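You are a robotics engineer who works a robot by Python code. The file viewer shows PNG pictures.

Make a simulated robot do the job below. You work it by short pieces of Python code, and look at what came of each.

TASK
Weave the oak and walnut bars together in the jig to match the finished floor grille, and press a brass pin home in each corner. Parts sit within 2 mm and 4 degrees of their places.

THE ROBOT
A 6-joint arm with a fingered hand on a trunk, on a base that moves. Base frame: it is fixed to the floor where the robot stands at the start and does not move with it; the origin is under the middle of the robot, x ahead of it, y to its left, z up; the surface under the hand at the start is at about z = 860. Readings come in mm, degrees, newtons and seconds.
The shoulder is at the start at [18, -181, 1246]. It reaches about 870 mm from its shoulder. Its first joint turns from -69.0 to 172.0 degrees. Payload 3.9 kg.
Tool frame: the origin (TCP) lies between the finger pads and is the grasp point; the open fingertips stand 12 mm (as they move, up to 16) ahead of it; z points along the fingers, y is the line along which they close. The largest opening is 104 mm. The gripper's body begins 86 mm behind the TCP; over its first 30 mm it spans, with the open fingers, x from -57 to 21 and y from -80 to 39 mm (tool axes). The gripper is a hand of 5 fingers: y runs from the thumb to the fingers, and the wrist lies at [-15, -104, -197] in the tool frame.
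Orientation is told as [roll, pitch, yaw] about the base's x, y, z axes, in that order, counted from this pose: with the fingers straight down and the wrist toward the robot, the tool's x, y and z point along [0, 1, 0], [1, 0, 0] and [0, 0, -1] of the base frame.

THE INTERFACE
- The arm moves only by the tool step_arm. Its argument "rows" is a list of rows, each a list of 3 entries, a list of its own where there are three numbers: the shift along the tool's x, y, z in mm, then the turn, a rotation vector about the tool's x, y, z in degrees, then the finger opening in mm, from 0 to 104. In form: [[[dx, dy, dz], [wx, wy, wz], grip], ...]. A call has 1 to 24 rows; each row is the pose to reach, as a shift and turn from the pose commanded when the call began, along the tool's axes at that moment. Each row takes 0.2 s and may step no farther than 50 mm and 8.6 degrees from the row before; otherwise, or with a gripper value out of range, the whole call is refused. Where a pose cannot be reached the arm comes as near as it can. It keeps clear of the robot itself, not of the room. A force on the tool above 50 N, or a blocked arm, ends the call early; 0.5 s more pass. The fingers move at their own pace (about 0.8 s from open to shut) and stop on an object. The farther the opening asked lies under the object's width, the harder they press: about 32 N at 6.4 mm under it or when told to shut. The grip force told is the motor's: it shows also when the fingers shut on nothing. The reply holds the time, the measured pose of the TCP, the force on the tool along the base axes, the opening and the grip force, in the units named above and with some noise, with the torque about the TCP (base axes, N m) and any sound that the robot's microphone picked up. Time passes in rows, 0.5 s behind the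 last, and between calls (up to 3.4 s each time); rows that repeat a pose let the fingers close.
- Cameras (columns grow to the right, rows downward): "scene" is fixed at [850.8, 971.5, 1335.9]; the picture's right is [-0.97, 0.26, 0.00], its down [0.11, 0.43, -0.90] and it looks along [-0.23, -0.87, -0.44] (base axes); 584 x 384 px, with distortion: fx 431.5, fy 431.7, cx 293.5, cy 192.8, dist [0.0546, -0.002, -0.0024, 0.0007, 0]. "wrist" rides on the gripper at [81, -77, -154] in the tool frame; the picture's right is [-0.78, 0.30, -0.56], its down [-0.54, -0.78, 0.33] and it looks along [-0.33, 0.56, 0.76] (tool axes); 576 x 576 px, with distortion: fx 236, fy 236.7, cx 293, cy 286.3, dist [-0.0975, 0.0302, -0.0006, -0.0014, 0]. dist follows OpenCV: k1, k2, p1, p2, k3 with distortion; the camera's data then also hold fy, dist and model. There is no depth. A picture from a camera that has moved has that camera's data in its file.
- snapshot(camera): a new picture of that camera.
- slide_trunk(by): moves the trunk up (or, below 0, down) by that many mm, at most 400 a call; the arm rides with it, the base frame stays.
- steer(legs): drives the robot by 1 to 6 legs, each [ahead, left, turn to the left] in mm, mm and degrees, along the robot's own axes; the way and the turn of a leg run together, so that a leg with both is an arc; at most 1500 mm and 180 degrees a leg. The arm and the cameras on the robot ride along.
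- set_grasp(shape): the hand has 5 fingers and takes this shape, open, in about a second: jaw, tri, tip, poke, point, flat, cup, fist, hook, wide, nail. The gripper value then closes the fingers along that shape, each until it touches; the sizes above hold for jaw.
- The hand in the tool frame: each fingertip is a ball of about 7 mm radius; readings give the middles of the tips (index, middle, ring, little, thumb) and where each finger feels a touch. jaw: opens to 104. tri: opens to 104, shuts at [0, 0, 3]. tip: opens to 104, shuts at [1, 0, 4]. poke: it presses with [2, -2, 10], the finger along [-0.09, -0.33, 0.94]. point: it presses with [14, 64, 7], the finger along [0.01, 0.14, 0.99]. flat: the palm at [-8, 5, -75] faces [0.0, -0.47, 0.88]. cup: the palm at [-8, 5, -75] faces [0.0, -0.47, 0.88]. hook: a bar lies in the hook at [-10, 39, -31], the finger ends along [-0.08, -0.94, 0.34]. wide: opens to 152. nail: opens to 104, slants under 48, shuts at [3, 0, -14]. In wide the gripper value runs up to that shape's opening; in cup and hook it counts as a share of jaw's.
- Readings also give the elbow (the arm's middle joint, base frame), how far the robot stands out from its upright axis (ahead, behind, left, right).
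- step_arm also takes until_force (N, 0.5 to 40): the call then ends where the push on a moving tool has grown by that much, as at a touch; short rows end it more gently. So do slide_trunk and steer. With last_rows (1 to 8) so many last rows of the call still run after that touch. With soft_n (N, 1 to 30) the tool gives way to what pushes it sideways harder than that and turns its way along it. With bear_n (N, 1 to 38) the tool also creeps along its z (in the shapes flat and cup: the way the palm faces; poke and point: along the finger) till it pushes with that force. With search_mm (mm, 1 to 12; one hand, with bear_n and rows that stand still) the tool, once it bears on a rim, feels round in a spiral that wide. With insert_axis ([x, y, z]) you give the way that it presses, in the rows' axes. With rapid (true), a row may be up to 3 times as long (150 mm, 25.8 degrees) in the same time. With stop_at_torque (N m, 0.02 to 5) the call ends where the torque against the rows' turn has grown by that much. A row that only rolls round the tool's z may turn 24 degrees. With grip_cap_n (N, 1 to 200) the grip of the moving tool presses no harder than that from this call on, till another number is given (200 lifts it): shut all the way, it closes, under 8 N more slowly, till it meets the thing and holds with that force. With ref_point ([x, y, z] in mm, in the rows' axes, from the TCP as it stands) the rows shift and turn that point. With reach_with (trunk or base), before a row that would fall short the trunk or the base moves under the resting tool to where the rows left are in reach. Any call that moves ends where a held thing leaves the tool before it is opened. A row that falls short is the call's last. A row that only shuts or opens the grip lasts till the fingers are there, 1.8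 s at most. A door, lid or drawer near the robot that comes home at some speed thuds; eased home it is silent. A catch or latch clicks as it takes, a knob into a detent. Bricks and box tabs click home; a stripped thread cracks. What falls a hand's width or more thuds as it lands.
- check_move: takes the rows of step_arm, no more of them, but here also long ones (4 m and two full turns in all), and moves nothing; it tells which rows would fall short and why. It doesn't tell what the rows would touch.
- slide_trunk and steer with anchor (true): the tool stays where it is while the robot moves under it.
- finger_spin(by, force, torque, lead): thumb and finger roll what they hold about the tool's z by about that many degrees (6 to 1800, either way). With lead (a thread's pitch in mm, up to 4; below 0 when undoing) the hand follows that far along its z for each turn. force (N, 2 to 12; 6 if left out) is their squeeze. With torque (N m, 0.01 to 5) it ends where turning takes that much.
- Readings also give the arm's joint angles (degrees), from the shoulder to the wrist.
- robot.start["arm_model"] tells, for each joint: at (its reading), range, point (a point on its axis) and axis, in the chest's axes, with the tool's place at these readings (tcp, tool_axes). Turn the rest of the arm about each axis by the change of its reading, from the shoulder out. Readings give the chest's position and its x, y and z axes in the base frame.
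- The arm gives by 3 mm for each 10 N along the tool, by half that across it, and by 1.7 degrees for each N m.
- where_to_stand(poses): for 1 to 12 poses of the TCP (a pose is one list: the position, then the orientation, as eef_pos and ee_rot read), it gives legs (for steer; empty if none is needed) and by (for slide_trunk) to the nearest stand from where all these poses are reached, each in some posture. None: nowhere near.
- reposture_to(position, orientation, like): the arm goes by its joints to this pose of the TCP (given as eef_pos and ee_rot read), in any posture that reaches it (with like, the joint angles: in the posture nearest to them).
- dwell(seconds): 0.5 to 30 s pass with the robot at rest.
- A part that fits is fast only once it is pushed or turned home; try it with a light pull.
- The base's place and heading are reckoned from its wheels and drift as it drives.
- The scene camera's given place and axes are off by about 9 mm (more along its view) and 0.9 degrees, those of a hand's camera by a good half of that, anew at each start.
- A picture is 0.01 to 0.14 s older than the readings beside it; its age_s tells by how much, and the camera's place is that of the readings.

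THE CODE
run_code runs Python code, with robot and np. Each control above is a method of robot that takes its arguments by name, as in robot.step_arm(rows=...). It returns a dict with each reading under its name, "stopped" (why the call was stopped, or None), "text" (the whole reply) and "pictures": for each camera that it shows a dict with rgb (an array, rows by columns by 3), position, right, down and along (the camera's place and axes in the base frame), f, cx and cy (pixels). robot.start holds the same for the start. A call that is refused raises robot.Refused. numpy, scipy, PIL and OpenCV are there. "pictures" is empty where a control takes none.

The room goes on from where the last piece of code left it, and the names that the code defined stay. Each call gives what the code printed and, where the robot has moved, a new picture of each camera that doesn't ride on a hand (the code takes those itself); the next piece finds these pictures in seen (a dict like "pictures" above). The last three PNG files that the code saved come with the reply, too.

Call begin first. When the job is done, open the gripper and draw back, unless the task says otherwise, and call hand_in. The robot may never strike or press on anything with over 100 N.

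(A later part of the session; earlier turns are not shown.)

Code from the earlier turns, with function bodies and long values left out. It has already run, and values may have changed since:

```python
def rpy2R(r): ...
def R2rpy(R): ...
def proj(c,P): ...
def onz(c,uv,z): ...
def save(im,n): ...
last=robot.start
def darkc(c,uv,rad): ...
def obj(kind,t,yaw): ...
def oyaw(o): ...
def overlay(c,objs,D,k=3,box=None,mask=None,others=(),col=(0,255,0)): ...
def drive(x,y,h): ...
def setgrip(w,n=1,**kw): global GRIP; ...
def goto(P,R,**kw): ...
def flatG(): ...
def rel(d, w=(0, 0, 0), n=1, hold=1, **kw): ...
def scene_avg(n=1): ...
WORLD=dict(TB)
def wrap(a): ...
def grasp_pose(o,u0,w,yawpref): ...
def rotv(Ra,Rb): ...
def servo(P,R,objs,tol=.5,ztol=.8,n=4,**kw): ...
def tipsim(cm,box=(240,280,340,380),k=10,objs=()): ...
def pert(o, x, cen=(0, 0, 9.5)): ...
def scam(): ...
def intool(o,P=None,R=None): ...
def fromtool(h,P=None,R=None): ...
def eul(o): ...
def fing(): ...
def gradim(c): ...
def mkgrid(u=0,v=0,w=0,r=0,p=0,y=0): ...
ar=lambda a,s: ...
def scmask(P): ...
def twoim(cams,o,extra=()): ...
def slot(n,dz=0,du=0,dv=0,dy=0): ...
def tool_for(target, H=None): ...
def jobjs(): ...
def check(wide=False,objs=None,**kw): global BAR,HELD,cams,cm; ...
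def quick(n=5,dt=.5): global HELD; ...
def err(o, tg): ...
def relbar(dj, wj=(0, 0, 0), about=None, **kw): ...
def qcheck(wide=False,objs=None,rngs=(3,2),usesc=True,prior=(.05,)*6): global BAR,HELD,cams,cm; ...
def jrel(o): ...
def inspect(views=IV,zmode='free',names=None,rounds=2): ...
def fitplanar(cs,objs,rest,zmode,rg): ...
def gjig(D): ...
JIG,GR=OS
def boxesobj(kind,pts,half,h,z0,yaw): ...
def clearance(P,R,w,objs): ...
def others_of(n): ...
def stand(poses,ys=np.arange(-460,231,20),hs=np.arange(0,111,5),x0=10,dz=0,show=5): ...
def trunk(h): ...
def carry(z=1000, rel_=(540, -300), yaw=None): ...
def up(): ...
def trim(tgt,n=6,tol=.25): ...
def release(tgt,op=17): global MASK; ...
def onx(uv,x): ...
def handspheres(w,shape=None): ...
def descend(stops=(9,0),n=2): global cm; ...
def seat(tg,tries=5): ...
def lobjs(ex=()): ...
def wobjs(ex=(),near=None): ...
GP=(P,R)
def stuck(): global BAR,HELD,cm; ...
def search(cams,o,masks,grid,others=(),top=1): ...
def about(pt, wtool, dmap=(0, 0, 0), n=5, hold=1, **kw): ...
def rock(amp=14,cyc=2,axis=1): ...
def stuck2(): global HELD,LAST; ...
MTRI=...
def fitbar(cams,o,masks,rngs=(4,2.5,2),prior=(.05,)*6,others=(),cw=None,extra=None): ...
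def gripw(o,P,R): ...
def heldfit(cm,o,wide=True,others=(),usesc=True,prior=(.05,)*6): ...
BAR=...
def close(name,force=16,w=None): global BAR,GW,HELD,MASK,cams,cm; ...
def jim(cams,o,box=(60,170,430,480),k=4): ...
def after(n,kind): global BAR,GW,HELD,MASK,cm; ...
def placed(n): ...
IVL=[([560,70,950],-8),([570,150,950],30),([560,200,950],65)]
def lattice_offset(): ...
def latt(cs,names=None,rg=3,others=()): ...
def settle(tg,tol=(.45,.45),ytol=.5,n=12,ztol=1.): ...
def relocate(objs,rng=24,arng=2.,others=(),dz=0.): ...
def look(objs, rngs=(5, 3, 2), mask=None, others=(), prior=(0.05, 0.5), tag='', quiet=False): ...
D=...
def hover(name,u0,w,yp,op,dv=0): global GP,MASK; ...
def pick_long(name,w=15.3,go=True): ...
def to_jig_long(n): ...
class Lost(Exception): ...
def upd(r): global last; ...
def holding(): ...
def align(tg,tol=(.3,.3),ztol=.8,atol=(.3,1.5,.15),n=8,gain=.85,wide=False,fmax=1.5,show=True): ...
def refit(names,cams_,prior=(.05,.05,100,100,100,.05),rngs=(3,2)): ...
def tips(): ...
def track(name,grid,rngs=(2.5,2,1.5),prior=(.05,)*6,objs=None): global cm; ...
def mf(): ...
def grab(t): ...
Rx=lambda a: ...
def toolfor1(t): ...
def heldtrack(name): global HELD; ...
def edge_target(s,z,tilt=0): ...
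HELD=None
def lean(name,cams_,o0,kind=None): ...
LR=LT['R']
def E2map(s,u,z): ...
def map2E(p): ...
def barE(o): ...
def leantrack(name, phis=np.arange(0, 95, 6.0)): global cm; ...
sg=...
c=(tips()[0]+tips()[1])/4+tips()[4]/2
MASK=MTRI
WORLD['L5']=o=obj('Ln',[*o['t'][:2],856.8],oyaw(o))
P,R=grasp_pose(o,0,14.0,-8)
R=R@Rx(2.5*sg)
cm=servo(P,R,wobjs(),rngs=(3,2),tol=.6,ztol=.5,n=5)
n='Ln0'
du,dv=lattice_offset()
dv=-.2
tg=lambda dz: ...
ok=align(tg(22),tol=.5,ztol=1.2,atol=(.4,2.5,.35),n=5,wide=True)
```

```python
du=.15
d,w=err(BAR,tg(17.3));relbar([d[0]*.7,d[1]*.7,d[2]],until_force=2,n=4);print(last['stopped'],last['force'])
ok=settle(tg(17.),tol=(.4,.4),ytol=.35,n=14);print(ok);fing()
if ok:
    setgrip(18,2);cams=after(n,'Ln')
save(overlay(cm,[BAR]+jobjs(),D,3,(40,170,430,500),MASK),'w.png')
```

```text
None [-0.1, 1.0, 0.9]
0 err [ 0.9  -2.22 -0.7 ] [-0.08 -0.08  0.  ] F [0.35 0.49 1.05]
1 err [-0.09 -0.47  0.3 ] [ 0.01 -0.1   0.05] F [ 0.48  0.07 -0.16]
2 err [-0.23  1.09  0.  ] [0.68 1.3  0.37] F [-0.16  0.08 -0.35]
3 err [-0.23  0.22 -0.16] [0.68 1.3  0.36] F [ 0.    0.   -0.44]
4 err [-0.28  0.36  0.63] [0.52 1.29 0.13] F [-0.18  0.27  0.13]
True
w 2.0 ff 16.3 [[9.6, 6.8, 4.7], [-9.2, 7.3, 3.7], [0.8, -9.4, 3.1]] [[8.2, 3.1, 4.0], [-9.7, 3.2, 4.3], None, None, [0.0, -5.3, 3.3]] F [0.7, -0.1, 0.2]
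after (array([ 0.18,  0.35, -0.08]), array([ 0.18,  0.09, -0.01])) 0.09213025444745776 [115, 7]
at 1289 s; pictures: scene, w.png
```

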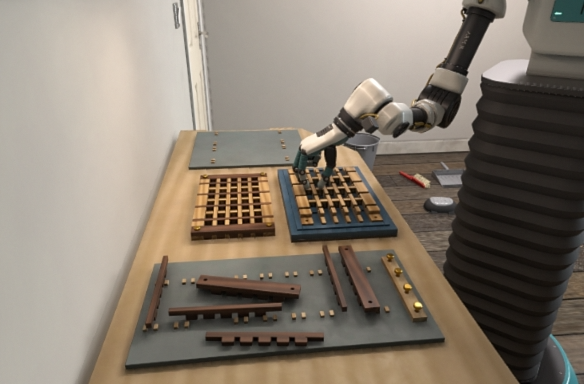

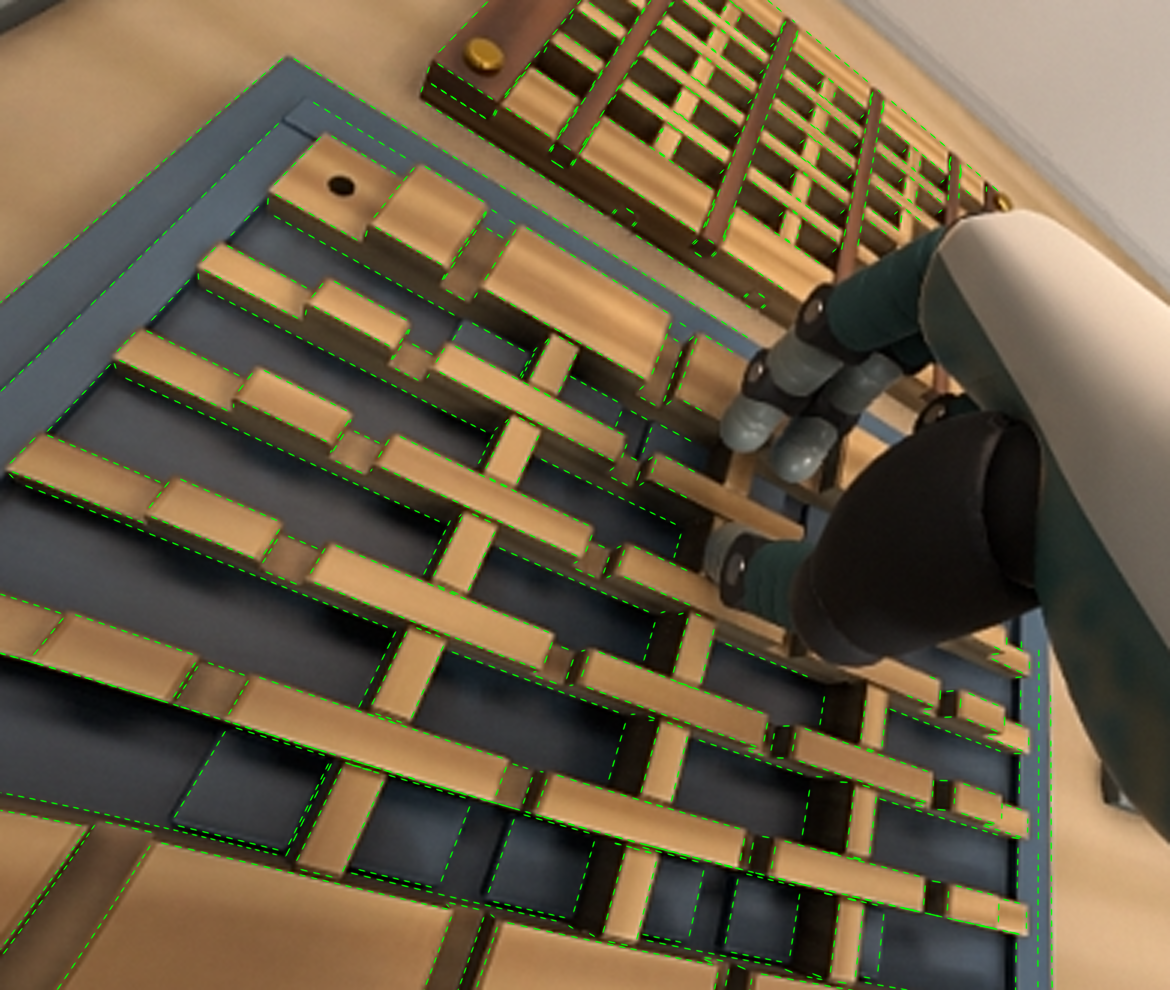

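```python
placed(n)
r=inspect(IVL,zmode='fixed')
save(overlay(r[1],jobjs(),D,2,(0,0,576,576),MASK),'w.png')
```

```text
@O0 [-60.25  -0.63   0.  ] 0.24782932312713513
@O2 [60.16  0.34  0.  ] 0.041954116204252045
@O1 [-0.14  0.41  0.  ] 0.10017905640467006
@Lw1 [ 0.25 73.22  0.  ] -0.11570774088082203
@Ln3 [ 0.19 38.78 -0.  ] 0.06526961793140629
@Ln2 [ 0.16 12.67 -0.  ] 0.036066716383658104
@Ln1 [  0.1  -13.45  -0.  ] 0.0007446507170527639
@Lw0 [  0.16 -73.99  -0.  ] -0.00956153390782788
@Ln0 [  0.15 -39.52  -0.  ] -0.02286049558956904
at 1299 s; pictures: scene, w.png
```

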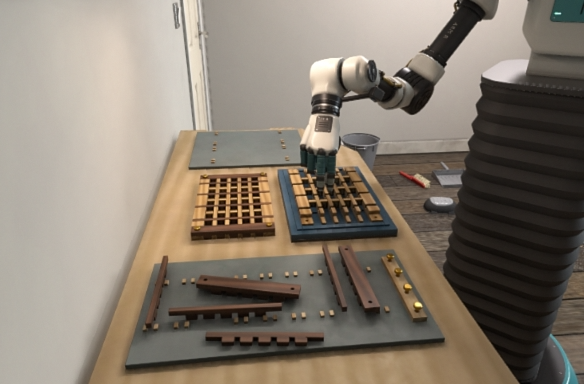

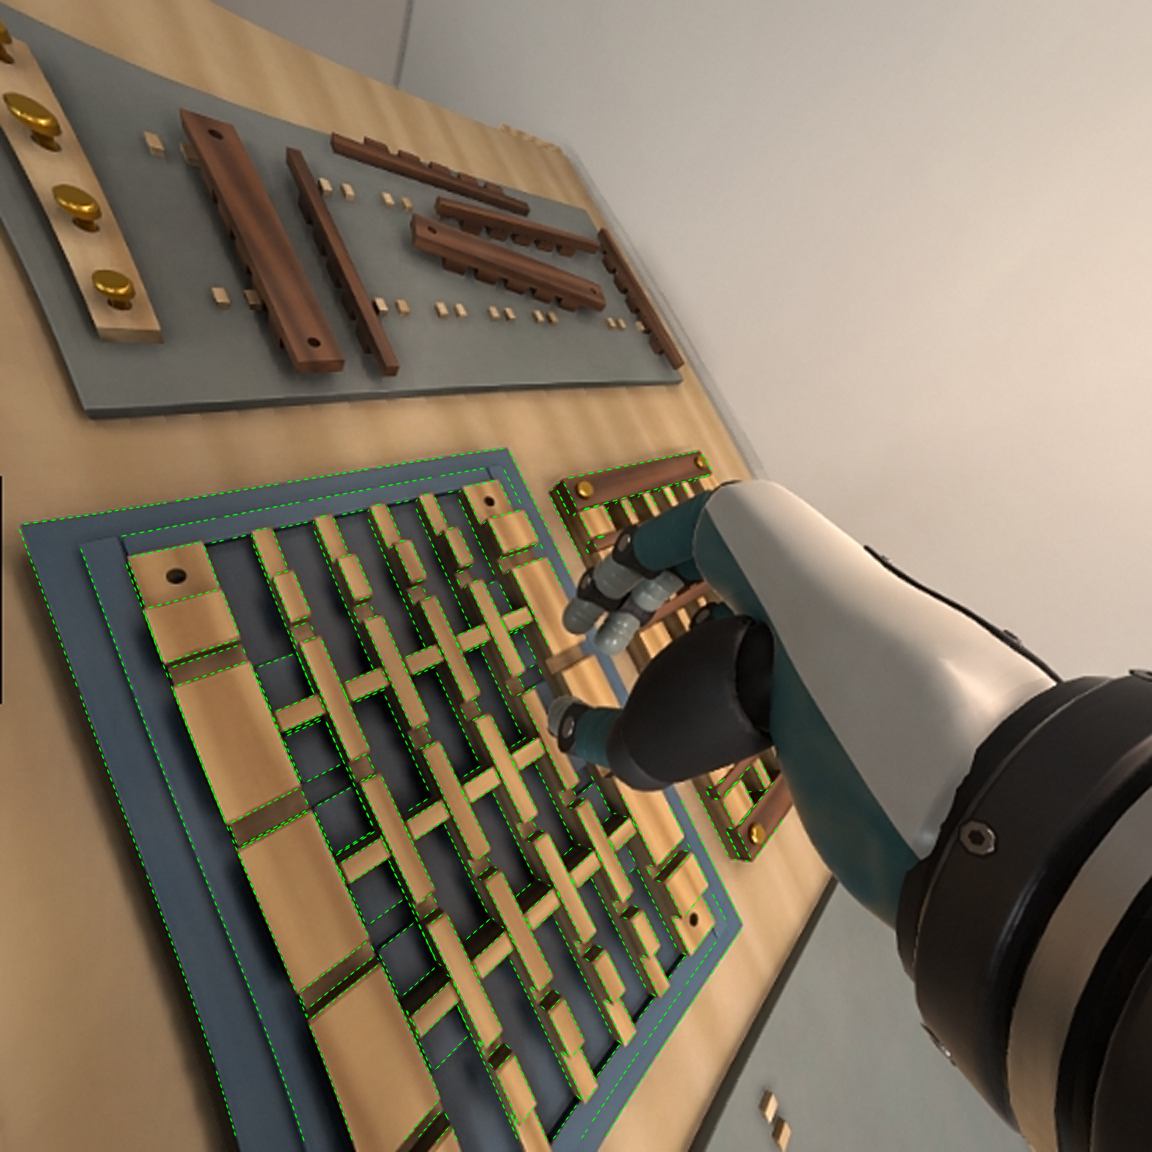

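```python
def J2map(u,v,z): return JIG['t']+JIG['R']@np.array([u,v,z],float)
def map2J(p): return (np.array(p)-JIG['t'])@JIG['R']
def hole_at(c,P,rmm=6.5):
    uv=proj(c,P)
    if not np.isfinite(uv).all() or min(uv)<12 or max(uv)>563 or MASK[int(uv[1]),int(uv[0])]: return None
    rad=max(3,int(round(rmm*236/np.linalg.norm(P-c['position']))))
    q=darkc(c,uv,rad)
    return None if q is None else np.ravel(onz(c,q,P[2]))
print(type(MASK),MASK.dtype,MASK.shape,MASK[500,500],MASK[10,10])
for su in(-1,1):
    for sv in(-1,1):
        print(su,sv,[None if h is None else map2J(h)[:2].round(2).tolist() for h in [hole_at(c,J2map(128.2*su,73.5*sv,9.5)) for c in r]])
for k in('Wwa','Wwb'):
    o=WORLD[k]
    for s_ in(-1,1): print(k,[None if h is None else ((h-o['t'])@o['R'])[:2].round(2).tolist() for h in [hole_at(c,o['t']+o['R']@[73*s_,0,19]) for c in r]])
```

```text
<class 'numpy.ndarray'> uint8 (576, 576) 1 0
-1 -1 [None, [-128.22, -73.7], None]
-1 1 [[-128.47, 73.46], None, None]
1 -1 [[128.45, -73.85], [128.6, -73.68], None]
1 1 [None, [128.54, 72.83], [128.8, 73.0]]
Wwa [None, [-70.76, -0.82], [-70.14, -0.52]]
Wwa [None, [76.81, -0.88], [78.01, -0.58]]
Wwb [None, [-71.73, 4.7], [-72.6, 6.21]]
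Wwb [None, [74.77, 1.66], None]
at 1299 s; pictures: none, as the robot has not moved
```

```python
P,R=grasp_pose(WORLD['Wna'],0,14.2,-8)
poses=[(P,R),(P+[0,0,70],R)]
stand(poses,show=3)
for nm in ['Wn0','Wn1','Wn2','Wn3','Ww0','Ww1']:
    print(nm);q=slot(nm,15);stand([(q['t']+[0,0,18],rpy2R([0,0,82.3])),(q['t']+[0,0,80],rpy2R([0,0,82.3]))]+poses,show=2)
print(clearance(P,R,16,others_of('Wna')))
```

```text
stand 5 -40 110 margin 38 [ -5.  56.  64.  24. -77. 105.]
  stand 10 0 105 margin 34 [ -8.  55.  72.  21. -81. 107.]
  stand 15 40 70 margin 32 [ 40.  11.  41. -28. -71.  78.]
Wn0
  stand 32 160 30 margin 1 [-14.  55. 112.  76. -60. -41.]
  stand 34 180 30 margin -4 [-18.  62. 112.  82. -53. -43.]
Wn1
  stand 26 120 40 margin 8 [-14.  51. 115.  65. -58. -28.]
  stand 32 160 35 margin 5 [-12.  50. 114.  68. -61. -34.]
Wn2
  stand 29 140 45 margin 13 [-16.  52. 115.  62. -55. -22.]
  stand 26 120 45 margin 12 [-11.  45. 114.  58. -62. -23.]
Wn3
  stand 21 80 55 margin 20 [ -7.  41. 111.  51. -63. -15.]
  stand 18 60 60 margin 20 [-12.  48. 111.  52. -56.  -8.]
Ww0
  stand 32 160 30 margin -12 [-23.  69. 111.  88. -46. -45.]
  stand 34 180 30 margin -21 [-30.  78. 110.  99. -37. -50.]
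Ww1
  stand 18 60 60 margin 25 [ -2.  38. 106.  47. -64. -13.]
  stand 15 40 65 margin 23 [ -7.  45. 107.  49. -58.  -6.]
{'Wwa': 1.0, 'PEGS': 6.2}
at 1299 s; pictures: none, as the robot has not moved
```

```python
flatG();carry(1000,(560,-250),yaw=-30)
drive(18,75,56);flatG()
cm=hover('Wna',0,14.2,-8,13,dv=.5)
refit(['Wwa','Wna'],[cm]);print(clearance(*GP,13,others_of('Wna')))
save(overlay(cm,wobjs(),D,3,(40,170,430,500),MASK),'w.png')
```

```text
base [18.0, 79.7, 56.2] None [608.0, 300.0, 284.0, 312.0]
relocate [0. 0. 0. 0.] score 4.22 next 3.72
look 618 tool [623.65 426.52 949.67] [-0.36  0.13 -7.57] shift [ 0.18  0.1  -0.83] res 0.18 n 630 
look 619 tool [624.83 428.11 913.22] [ 0.15  0.14 -8.07] shift [ 0.28 -0.16 -0.64] res 0.19 n 590 
bar moved [-0.52 -0.42  0.    0.    0.    0.38] 0.1805876987788623 [47]
servo 1 left [ 0.06 -0.42  0.42] [ 0.    0.01 -0.06]
{'Wwa': 3.0, 'PEGS': 5.9}
Wwa moved [-0.01 -0.21  0.   -0.    0.    0.16] res 0.05 [84] [583.78 438.04 866.3 ] [-0.    0.   83.95]
Wna moved [ 0.14  0.04 -0.    0.    0.    0.02] res 0.19 [46] [622.7  427.18 866.3 ] [ 0.    0.   82.61]
{'Wwa': 2.9, 'PEGS': 5.9}
at 1310 s; pictures: scene, w.png
```

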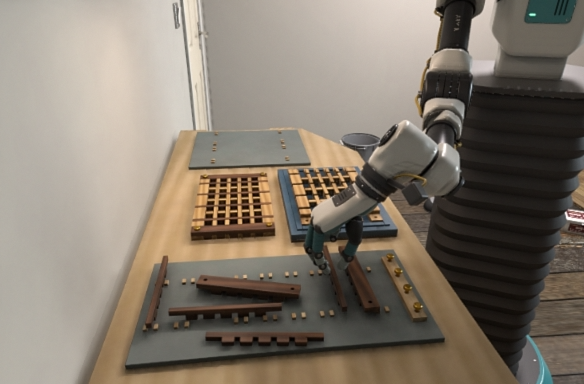

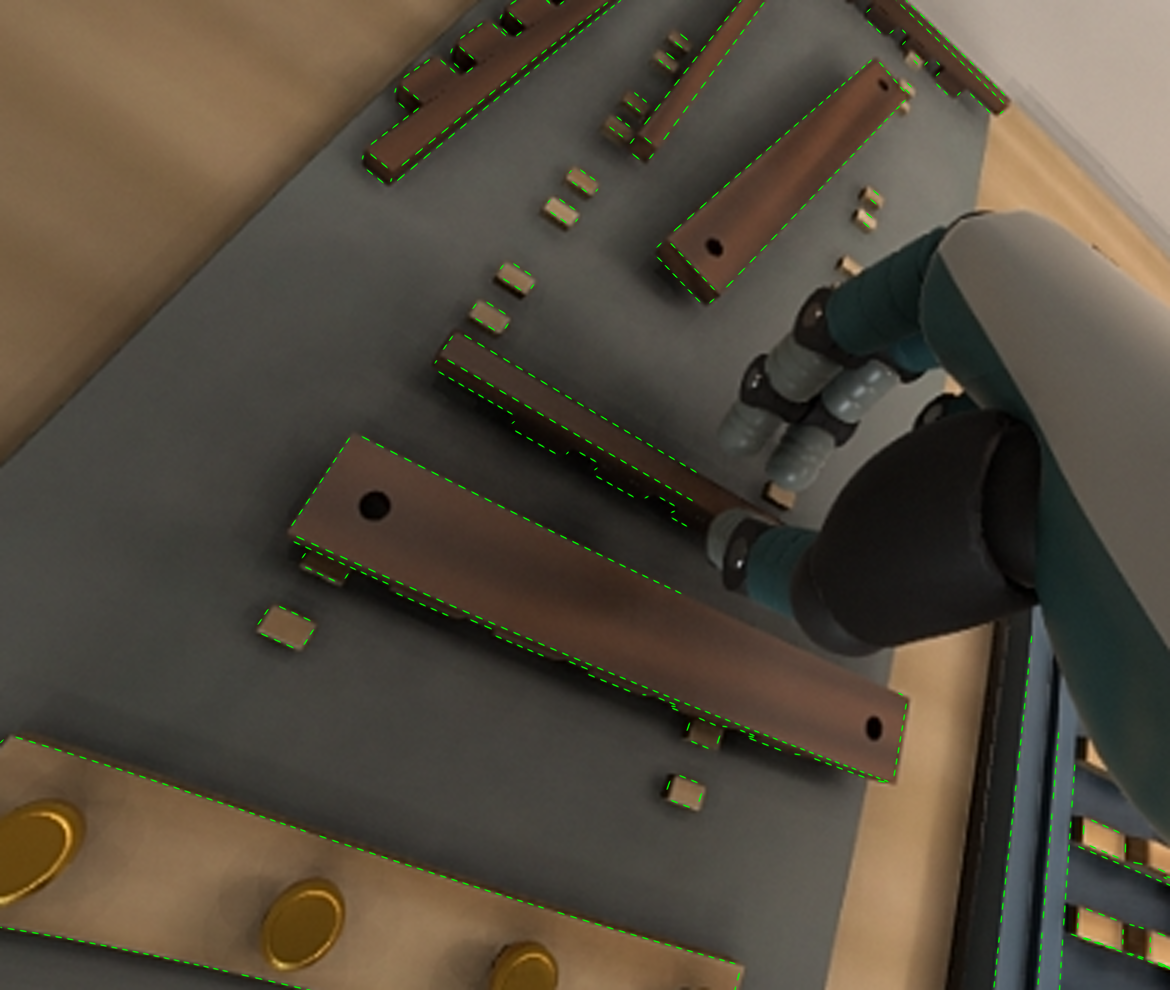

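```python
if descend():
    close('Wna',16)
    rel([0,0,9],n=6);print(mf())
    upd(robot.dwell(seconds=1.));qcheck(True,objs=wobjs());print(HELD['t'],eul(HELD));fing()
save(overlay(cm,[BAR]+wobjs(),D,3,(40,170,430,500),MASK),'w.png')
```

```text
servo 1 left [-0.1   0.27  0.42] [ 0.19  0.05 -0.03]
servo 0 left [ 0.05 -0.34 -0.79] [-0.   -0.   -0.06]
w 2.2 ff 3.4 [[8.8, 8.7, 3.9], [-7.7, 9.0, 5.0], [0.3, -10.1, 3.2]] [[9.1, 3.6, 4.0], [-8.3, 2.1, 4.7], None, None, [0.1, -3.2, 3.2]] F [-1.1, 0.5, 1.0]
w 1.7 ff 15.9 [[9.0, 7.6, 4.1], [-10.3, 8.0, 4.2], [0.6, -8.9, 2.9]] [[9.2, 4.0, 4.4], [-9.4, 4.1, 4.3], None, None, [-0.1, -3.8, 2.9]] F [-0.2, -0.8, 0.2]
bar [622.15 428.36 866.31] [ 3.42 -0.09 81.69] res 0.15 [48, 8] sd [0.12 0.13 0.18 0.56 0.27 0.11] w 14.9
was [622.7  427.18 866.3 ] [ 0.    0.   82.61] held [ 1.03 -1.05 18.44] [-176.61    0.12    0.96]
[-0.2  0.  -0.3]
[ 1.39 -0.52 18.51] [-176.65    1.17    0.47]
w 1.6 ff 15.9 [[9.0, 7.6, 4.1], [-9.2, 8.7, 3.4], [0.6, -8.9, 2.9]] [[8.4, 4.1, 4.0], [-8.6, 3.0, 4.6], None, None, [1.7, -4.1, 2.4]] F [0.3, -0.7, 0.2]
at 1321 s; pictures: scene, w.png
```

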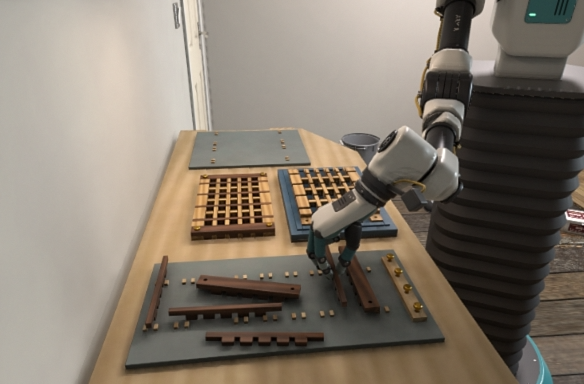

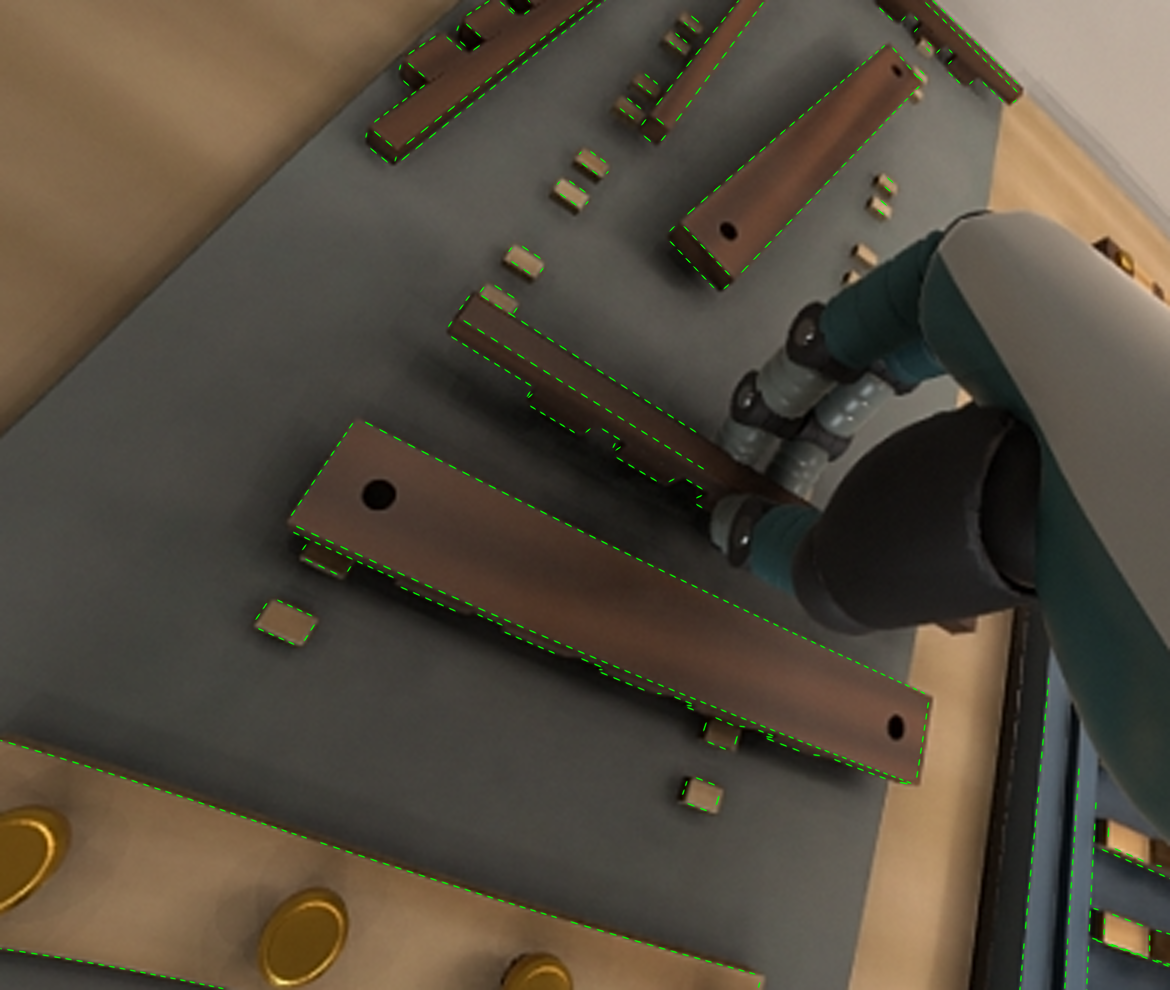

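```python
rel([0,0,20],n=5);rel([0,0,50],n=6);flatG()
n='Wn3';du,dv=.17,-.38
tg=lambda dz:slot(n,dz,du,dv)
goto([590,320,965],38,step=20,astep=4)
P,R=tool_for(tg(60));print(R2rpy(R));goto(P,R,step=20,astep=4)
relocate(jobjs(),others=[fromtool(HELD)]);check(True,rngs=(3,2));fing()
align(tg(26),tol=.7,ztol=1.5,atol=(.5,2,.5),n=5,wide=True)
print(HELD['t'],eul(HELD));fing()
save(jim(cams,BAR,k=3),'w.png')
```

```text
[-1.19 -3.34 82.78]
relocate [0. 0. 0. 0.] score 4.31 next 3.65
look 628 tool [542.82 218.45 959.65] [-1.11 -3.33 83.11] shift [0.02 0.39 1.25] res 0.12 n 1112 
look 629 tool [542.82 218.46 959.71] [-1.1  -3.35 83.11] shift [-0.   -0.09  0.07] res 0.12 n 1113 
bar [542.57 219.4  940.97] [ -1.79   2.9  169.42] res 0.06 [54, 10] sd [0.12 0.09 0.14 0.3  0.2  0.12] w 15.1
   held [ 0.71 -0.2  18.76] [-178.38   -2.01    3.52]
w 1.3 ff 15.9 [[9.3, 8.7, 3.9], [-8.2, 8.4, 3.8], [0.6, -8.9, 2.9]] [[8.9, 4.0, 3.9], [-7.9, 2.9, 2.9], None, None, [0.0, -3.9, 2.7]] F [-0.3, 0.1, -0.5]
0 err [  0.19   1.97 -36.82] [3.17 1.75 3.73] F [0.36 0.   0.17]
1 err [ 0.5   1.1  -4.48] [ 0.32  0.69 -0.44] F [-0.27 -0.36 -0.2 ]
2 err [-0.17  0.19 -0.68] [ 0.04 -0.14 -0.57] F [-0.24 -0.03 -0.26]
3 err [-0.17  0.21  0.14] [ 1.2  -1.76 -0.11] F [ 0.17 -0.19 -0.27]
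4 err [-0.22  0.18  1.06] [ 0.45 -1.03  0.06] F [ 0.5  -0.2  -0.04]
[-0.17 -0.53 18.63] [-176.16   -3.01    2.89]
w 1.6 ff 15.7 [[10.4, 8.2, 4.6], [-9.1, 7.8, 3.8], [0.6, -8.9, 2.9]] [[9.7, 4.6, 4.4], [-9.4, 3.8, 3.3], None, None, [1.0, -3.9, 3.2]] F [-0.6, 0.5, -0.5]
at 1339 s; pictures: scene, w.png
```

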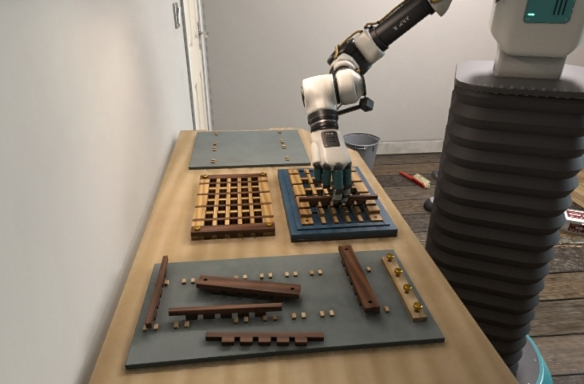

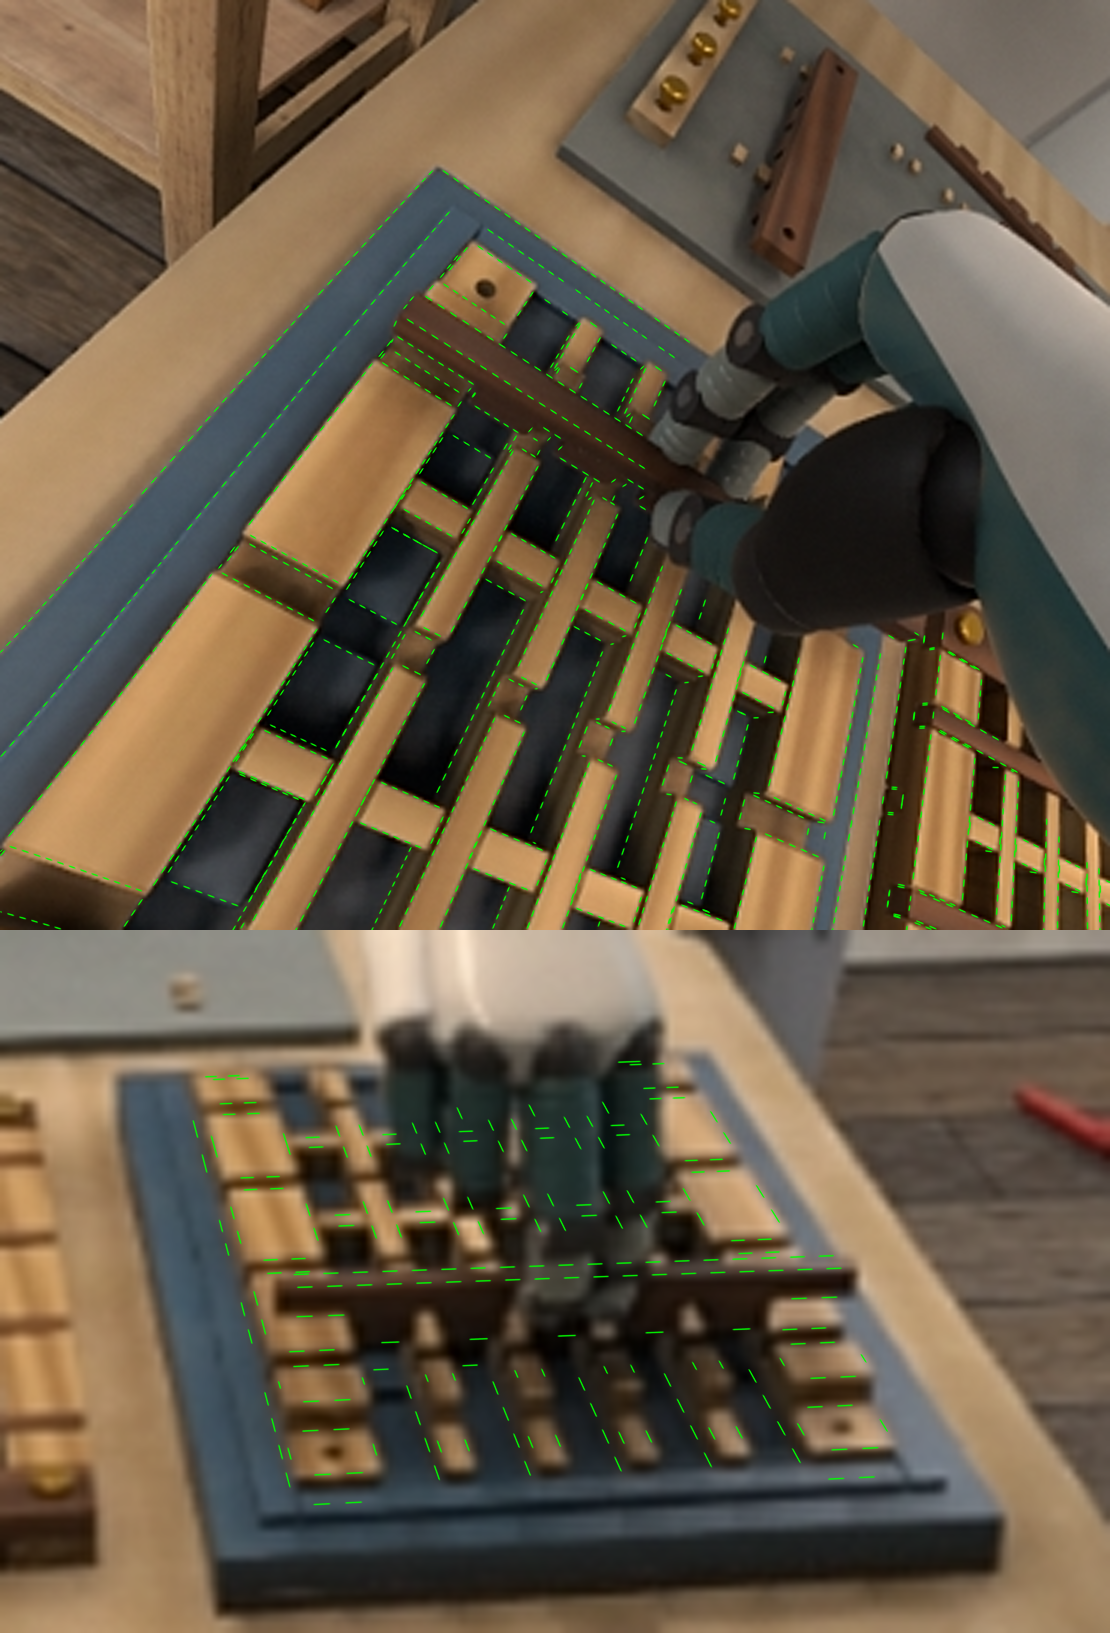

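```python
d,w=err(BAR,tg(20.5));relbar(d,[w[0]*.6,w[1]*.6,0],until_force=2,n=3)
settle(tg(20.5),tol=(.5,.5),ytol=.4,n=4)
d,w=err(BAR,tg(15));relbar([d[0]*.7,d[1]*.7,d[2]],until_force=2,n=4);print(last['stopped'],last['force'])
ok=settle(tg(14.5),tol=(.4,.4),ytol=.35,n=14);print(ok);fing()
if ok:
    setgrip(18,2);cams=after(n,'Wn')
save(jim(cams,BAR,k=3),'w.png')
```

```text
0 err [-0.1  -1.05 -0.25] [-1.36 -2.25 -1.51] F [ 0.    0.24 -0.36]
1 err [-0.44 -0.42  0.23] [-0.57 -1.43  0.57] F [-0.2  -0.03  0.18]
2 err [ 0.46  0.95 -0.98] [-1.47 -1.36 -0.73] F [ 0.13 -0.23 -0.02]
3 err [-0.1   0.18 -0.48] [-1.96 -1.24 -1.41] F [-0.43  0.03 -0.3 ]
4 err [1.41 0.07 0.66] [-1.79 -1.14 -0.38] F [ 0.08 -0.29 -0.11]
None [-1.3, 0.1, 0.4]
0 err [1.38 0.03 0.45] [-1.88 -0.89 -1.26] F [ 0.    0.15 -0.23]
1 err [-0.12 -0.99 -0.92] [-1.98 -0.66 -0.68] F [0.04 0.04 0.3 ]
2 err [ 0.17 -0.05  0.53] [-2.46 -0.37  0.26] F [-0.13 -0.13  0.1 ]
True
w 1.4 ff 16.0 [[8.8, 8.5, 4.1], [-10.6, 7.8, 4.2], [0.2, -9.9, 3.0]] [[8.4, 3.5, 3.8], [-9.5, 3.0, 4.5], None, None, [-0.2, -4.7, 4.3]] F [-0.3, 0.2, 0.2]
after (array([-0.25, -0.03, -1.56]), array([-0.8 ,  2.36, -0.38])) 0.13668000969344113 [40, 4]
at 1353 s; pictures: scene, w.png
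```

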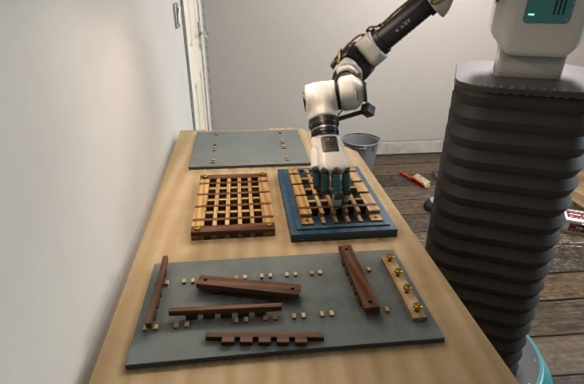

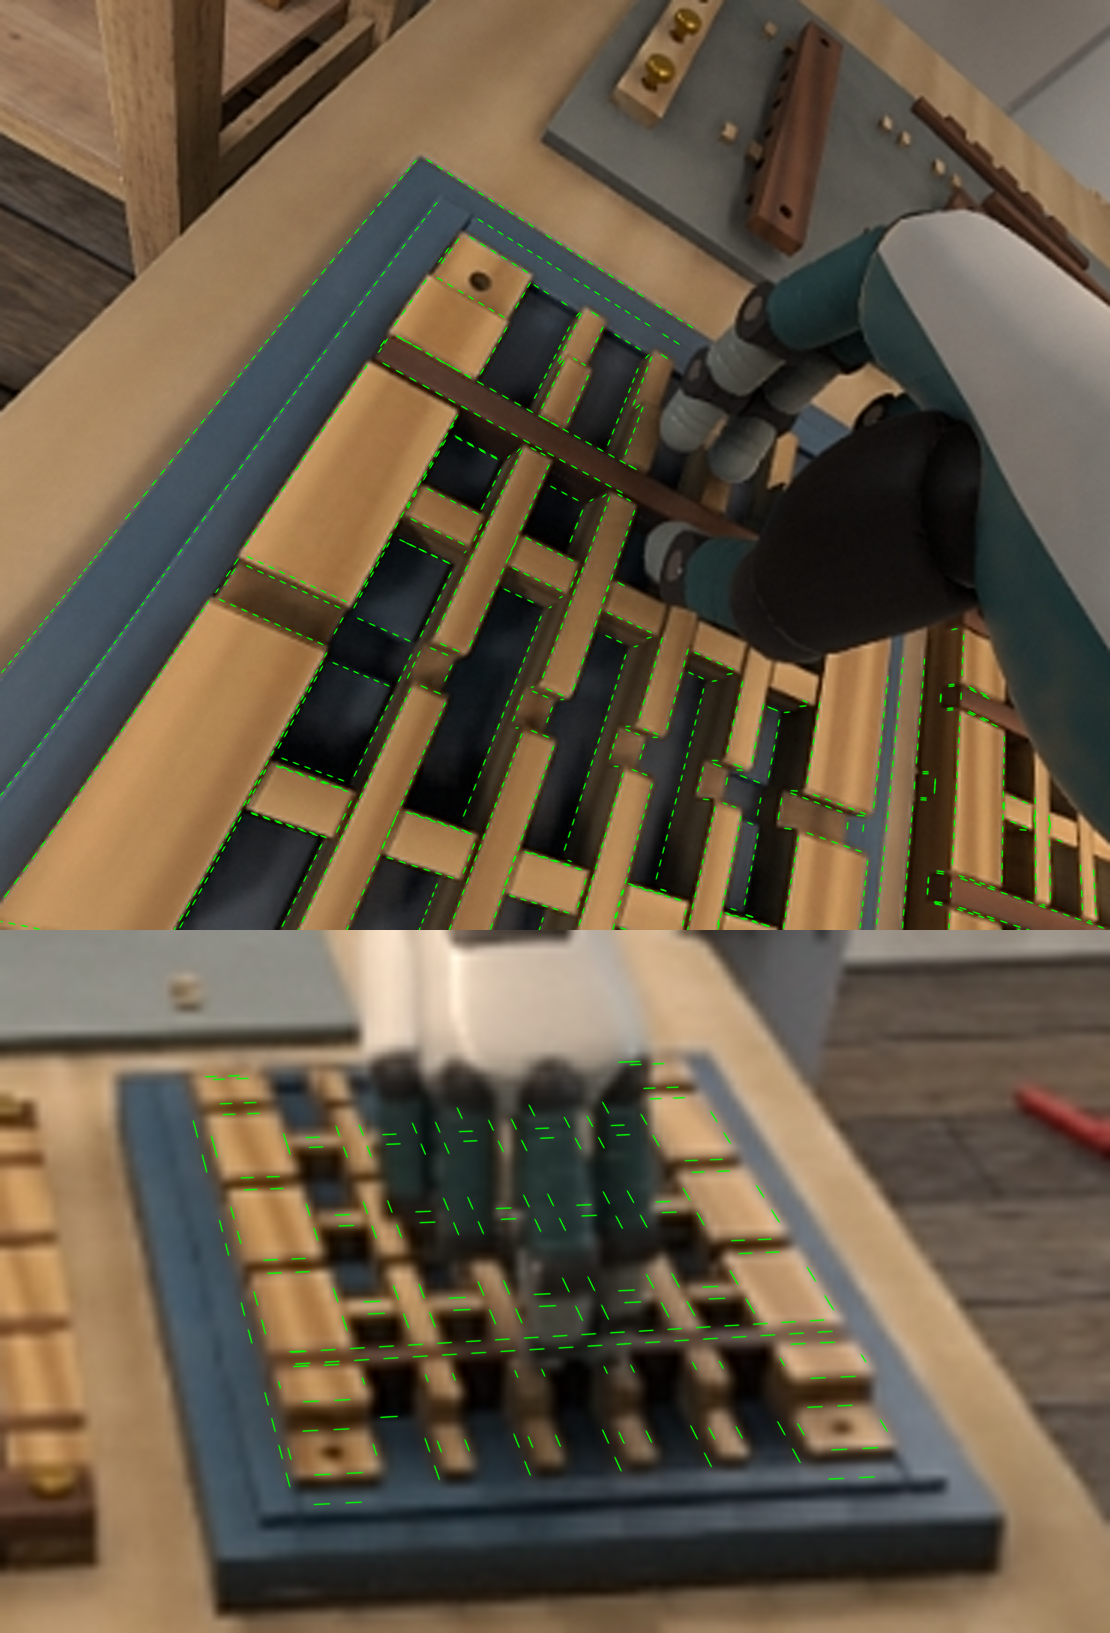

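```python
placed(n)
def verify(name,views):
    cs=[]
    for P,y in views:
        try: goto(P,y)
        except RuntimeError: print('skip',P,y);continue
        cs.append(look([o for o in jobjs() if o is not WORLD[name]],others=[WORLD[name]],rngs=(4,3,2),quiet=True))
    o,x,e,n_,sd=fitbar(cs,WORLD[name],[MASK]*len(cs),(2.5,2,1.5),(.05,.05,.05,2,.05,.05),others=[o for o in jobjs() if o is not WORLD[name]])
    print(name,*jrel(o),'ends z',[round(map2J(o['t']+o['R']@[s*85,0,0])[2],2) for s in(-1,1)],'res %.2f'%e,n_)
    WORLD[name]=obj(o['kind'],[*o['t'][:2],JIG['t'][2]],oyaw(o));return cs
cs=verify('@Wn3',[([570,160,935],60),([600,250,935],85),([560,200,935],15)])
save(overlay(cs[0],jobjs(),D,3,(20,170,410,500),MASK),'w.png');save(overlay(cs[-1],jobjs(),D,3,(20,170,410,500),MASK),'w2.png')
```

```text
@Wn3 [90.33 -0.36  0.77] -0.04466405281164043 ends z [np.float64(1.04), np.float64(0.5)] res 0.23 [63, 105, 69]
at 1363 s; pictures: scene, w.png, w2.png
```

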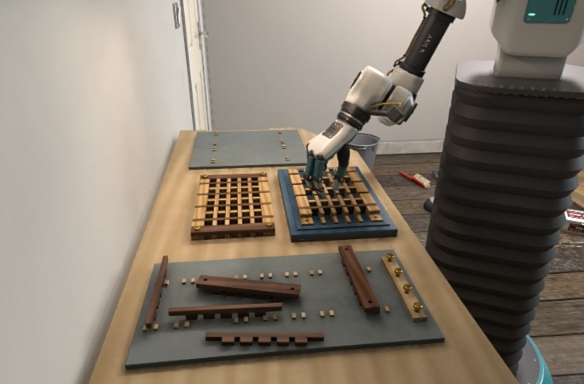

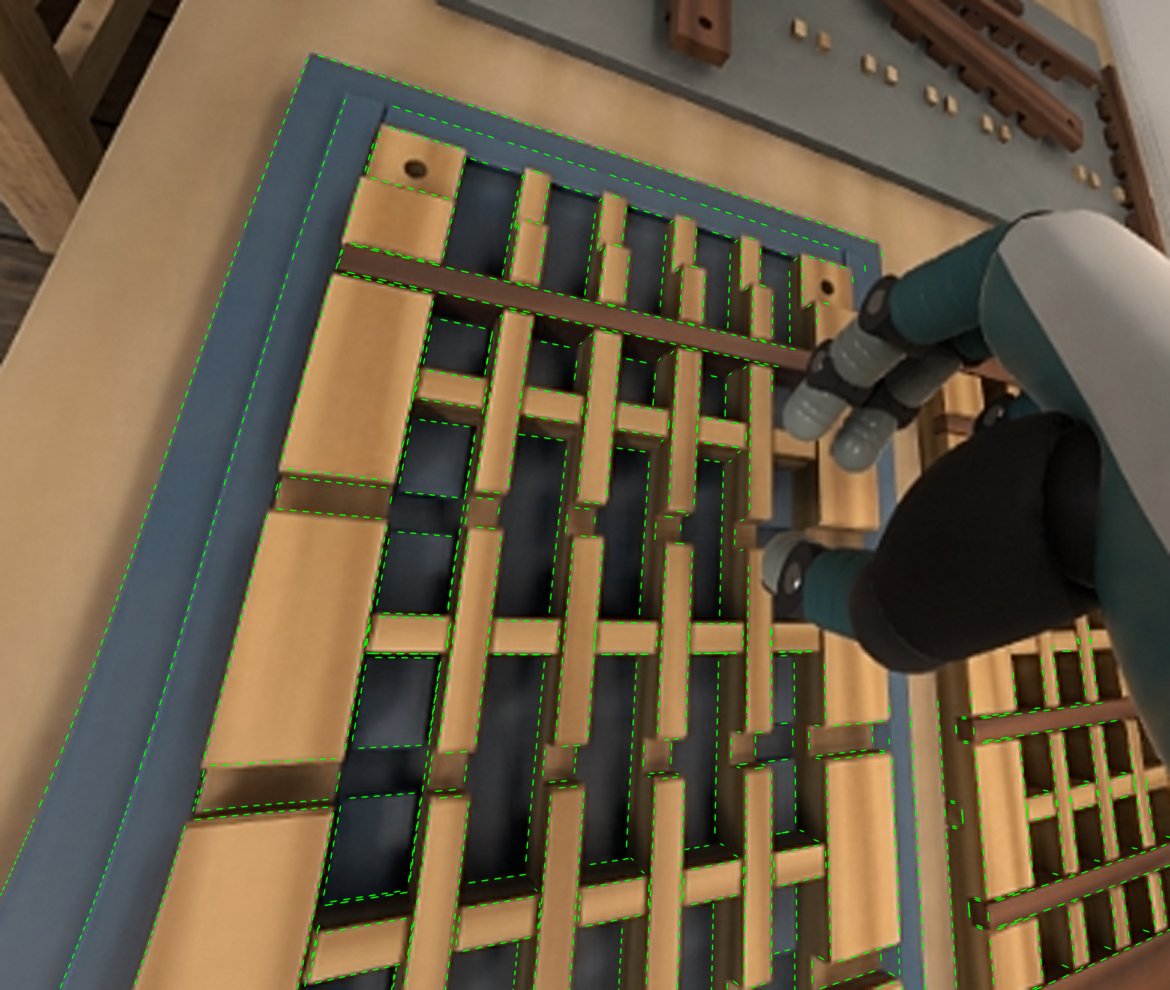

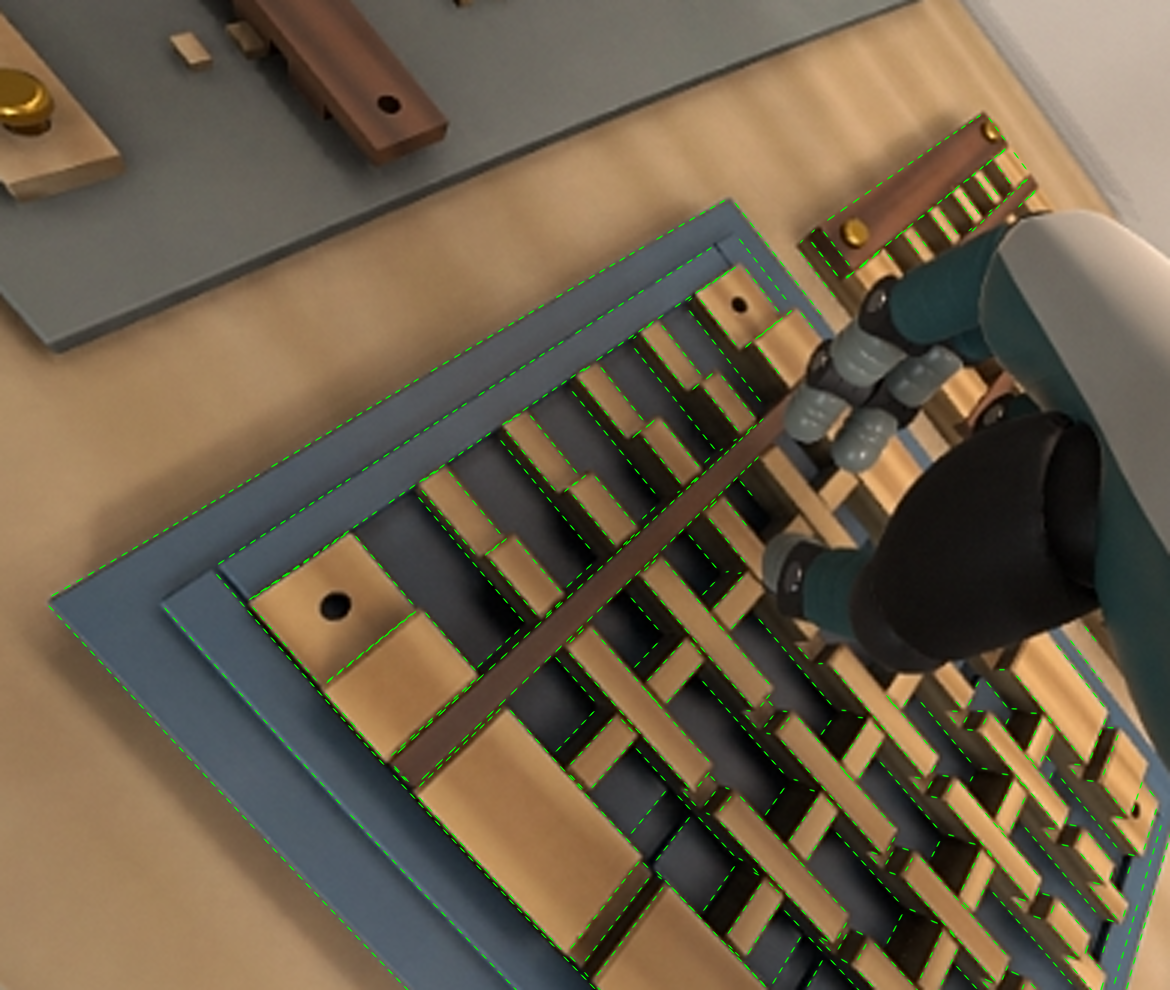

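```python
flatG();goto([585,330,965],10,step=25,astep=5)
cm=hover('Wwa',0,14.0,-8,32)
if descend():
    close('Wwa',16)
    rel([0,0,9],n=6);print(mf())
    upd(robot.dwell(seconds=1.));qcheck(True,objs=wobjs());print(HELD['t'],eul(HELD));fing()
save(overlay(cm,[BAR]+wobjs(),D,3,(40,170,430,500),MASK),'w.png')
```

```text
relocate [-1.5 -1.5  0.   0. ] score 4.20 next 3.50
look 650 tool [586.11 438.64 949.38] [-0.35  0.32 -6.23] shift [0.77 0.11 0.08] res 0.15 n 520 
look 651 tool [582.2  440.13 913.05] [ 0.11  0.27 -6.18] shift [ 0.17  0.96 -0.84] res 0.16 n 458 
bar moved [ 0.08 -0.17  0.   -0.    0.    0.11] 0.06284282783716712 [54]
servo 4 left [ 0.5  -0.13  0.45] [ 0.2   0.36 -0.24]
{}
servo 2 left [ 0.14 -0.91  0.53] [ 0.19 -0.26  0.26]
servo 2 left [0.14 0.05 1.13] [-0.12  0.22  0.27]
w 20.5 ff 2.7 [[9.1, 17.0, 3.8], [-8.8, 17.3, 4.2], [0.5, -18.0, 3.1]] [[9.1, 12.1, 3.9], [-8.8, 12.4, 4.1], None, None, [0.2, -12.4, 3.2]] F [0.1, -0.2, 0.6]
w 19.1 ff 15.8 [[8.0, 17.4, 4.2], [-8.7, 16.5, 3.5], [-0.3, -16.8, 3.1]] [[7.9, 13.1, 3.4], [-9.0, 11.7, 4.0], None, None, [-0.4, -11.7, 2.8]] F [0.5, 0.3, 1.0]
bar [584.67 437.38 867.2 ] [-0.27 -0.2  84.09] res 0.06 [59, 16] sd [0.08 0.09 0.18 0.29 0.24 0.1 ] w 12.7
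was [583.96 438.1  866.3 ] [-0.    0.   84.05] held [-0.27  0.76 16.3 ] [179.91   0.08  -0.31]
[ 0.5 -0.3 -1. ]
[-0.69  0.63 16.36] [179.91   0.25  -1.56]
w 19.1 ff 16.1 [[7.4, 16.0, 4.0], [-9.1, 17.3, 2.9], [-0.5, -16.5, 3.6]] [[7.7, 11.4, 3.7], [-8.5, 11.8, 2.3], None, None, [0.0, -12.4, 3.5]] F [-0.4, -0.1, -0.4]
at 1389 s; pictures: scene, w.png
```

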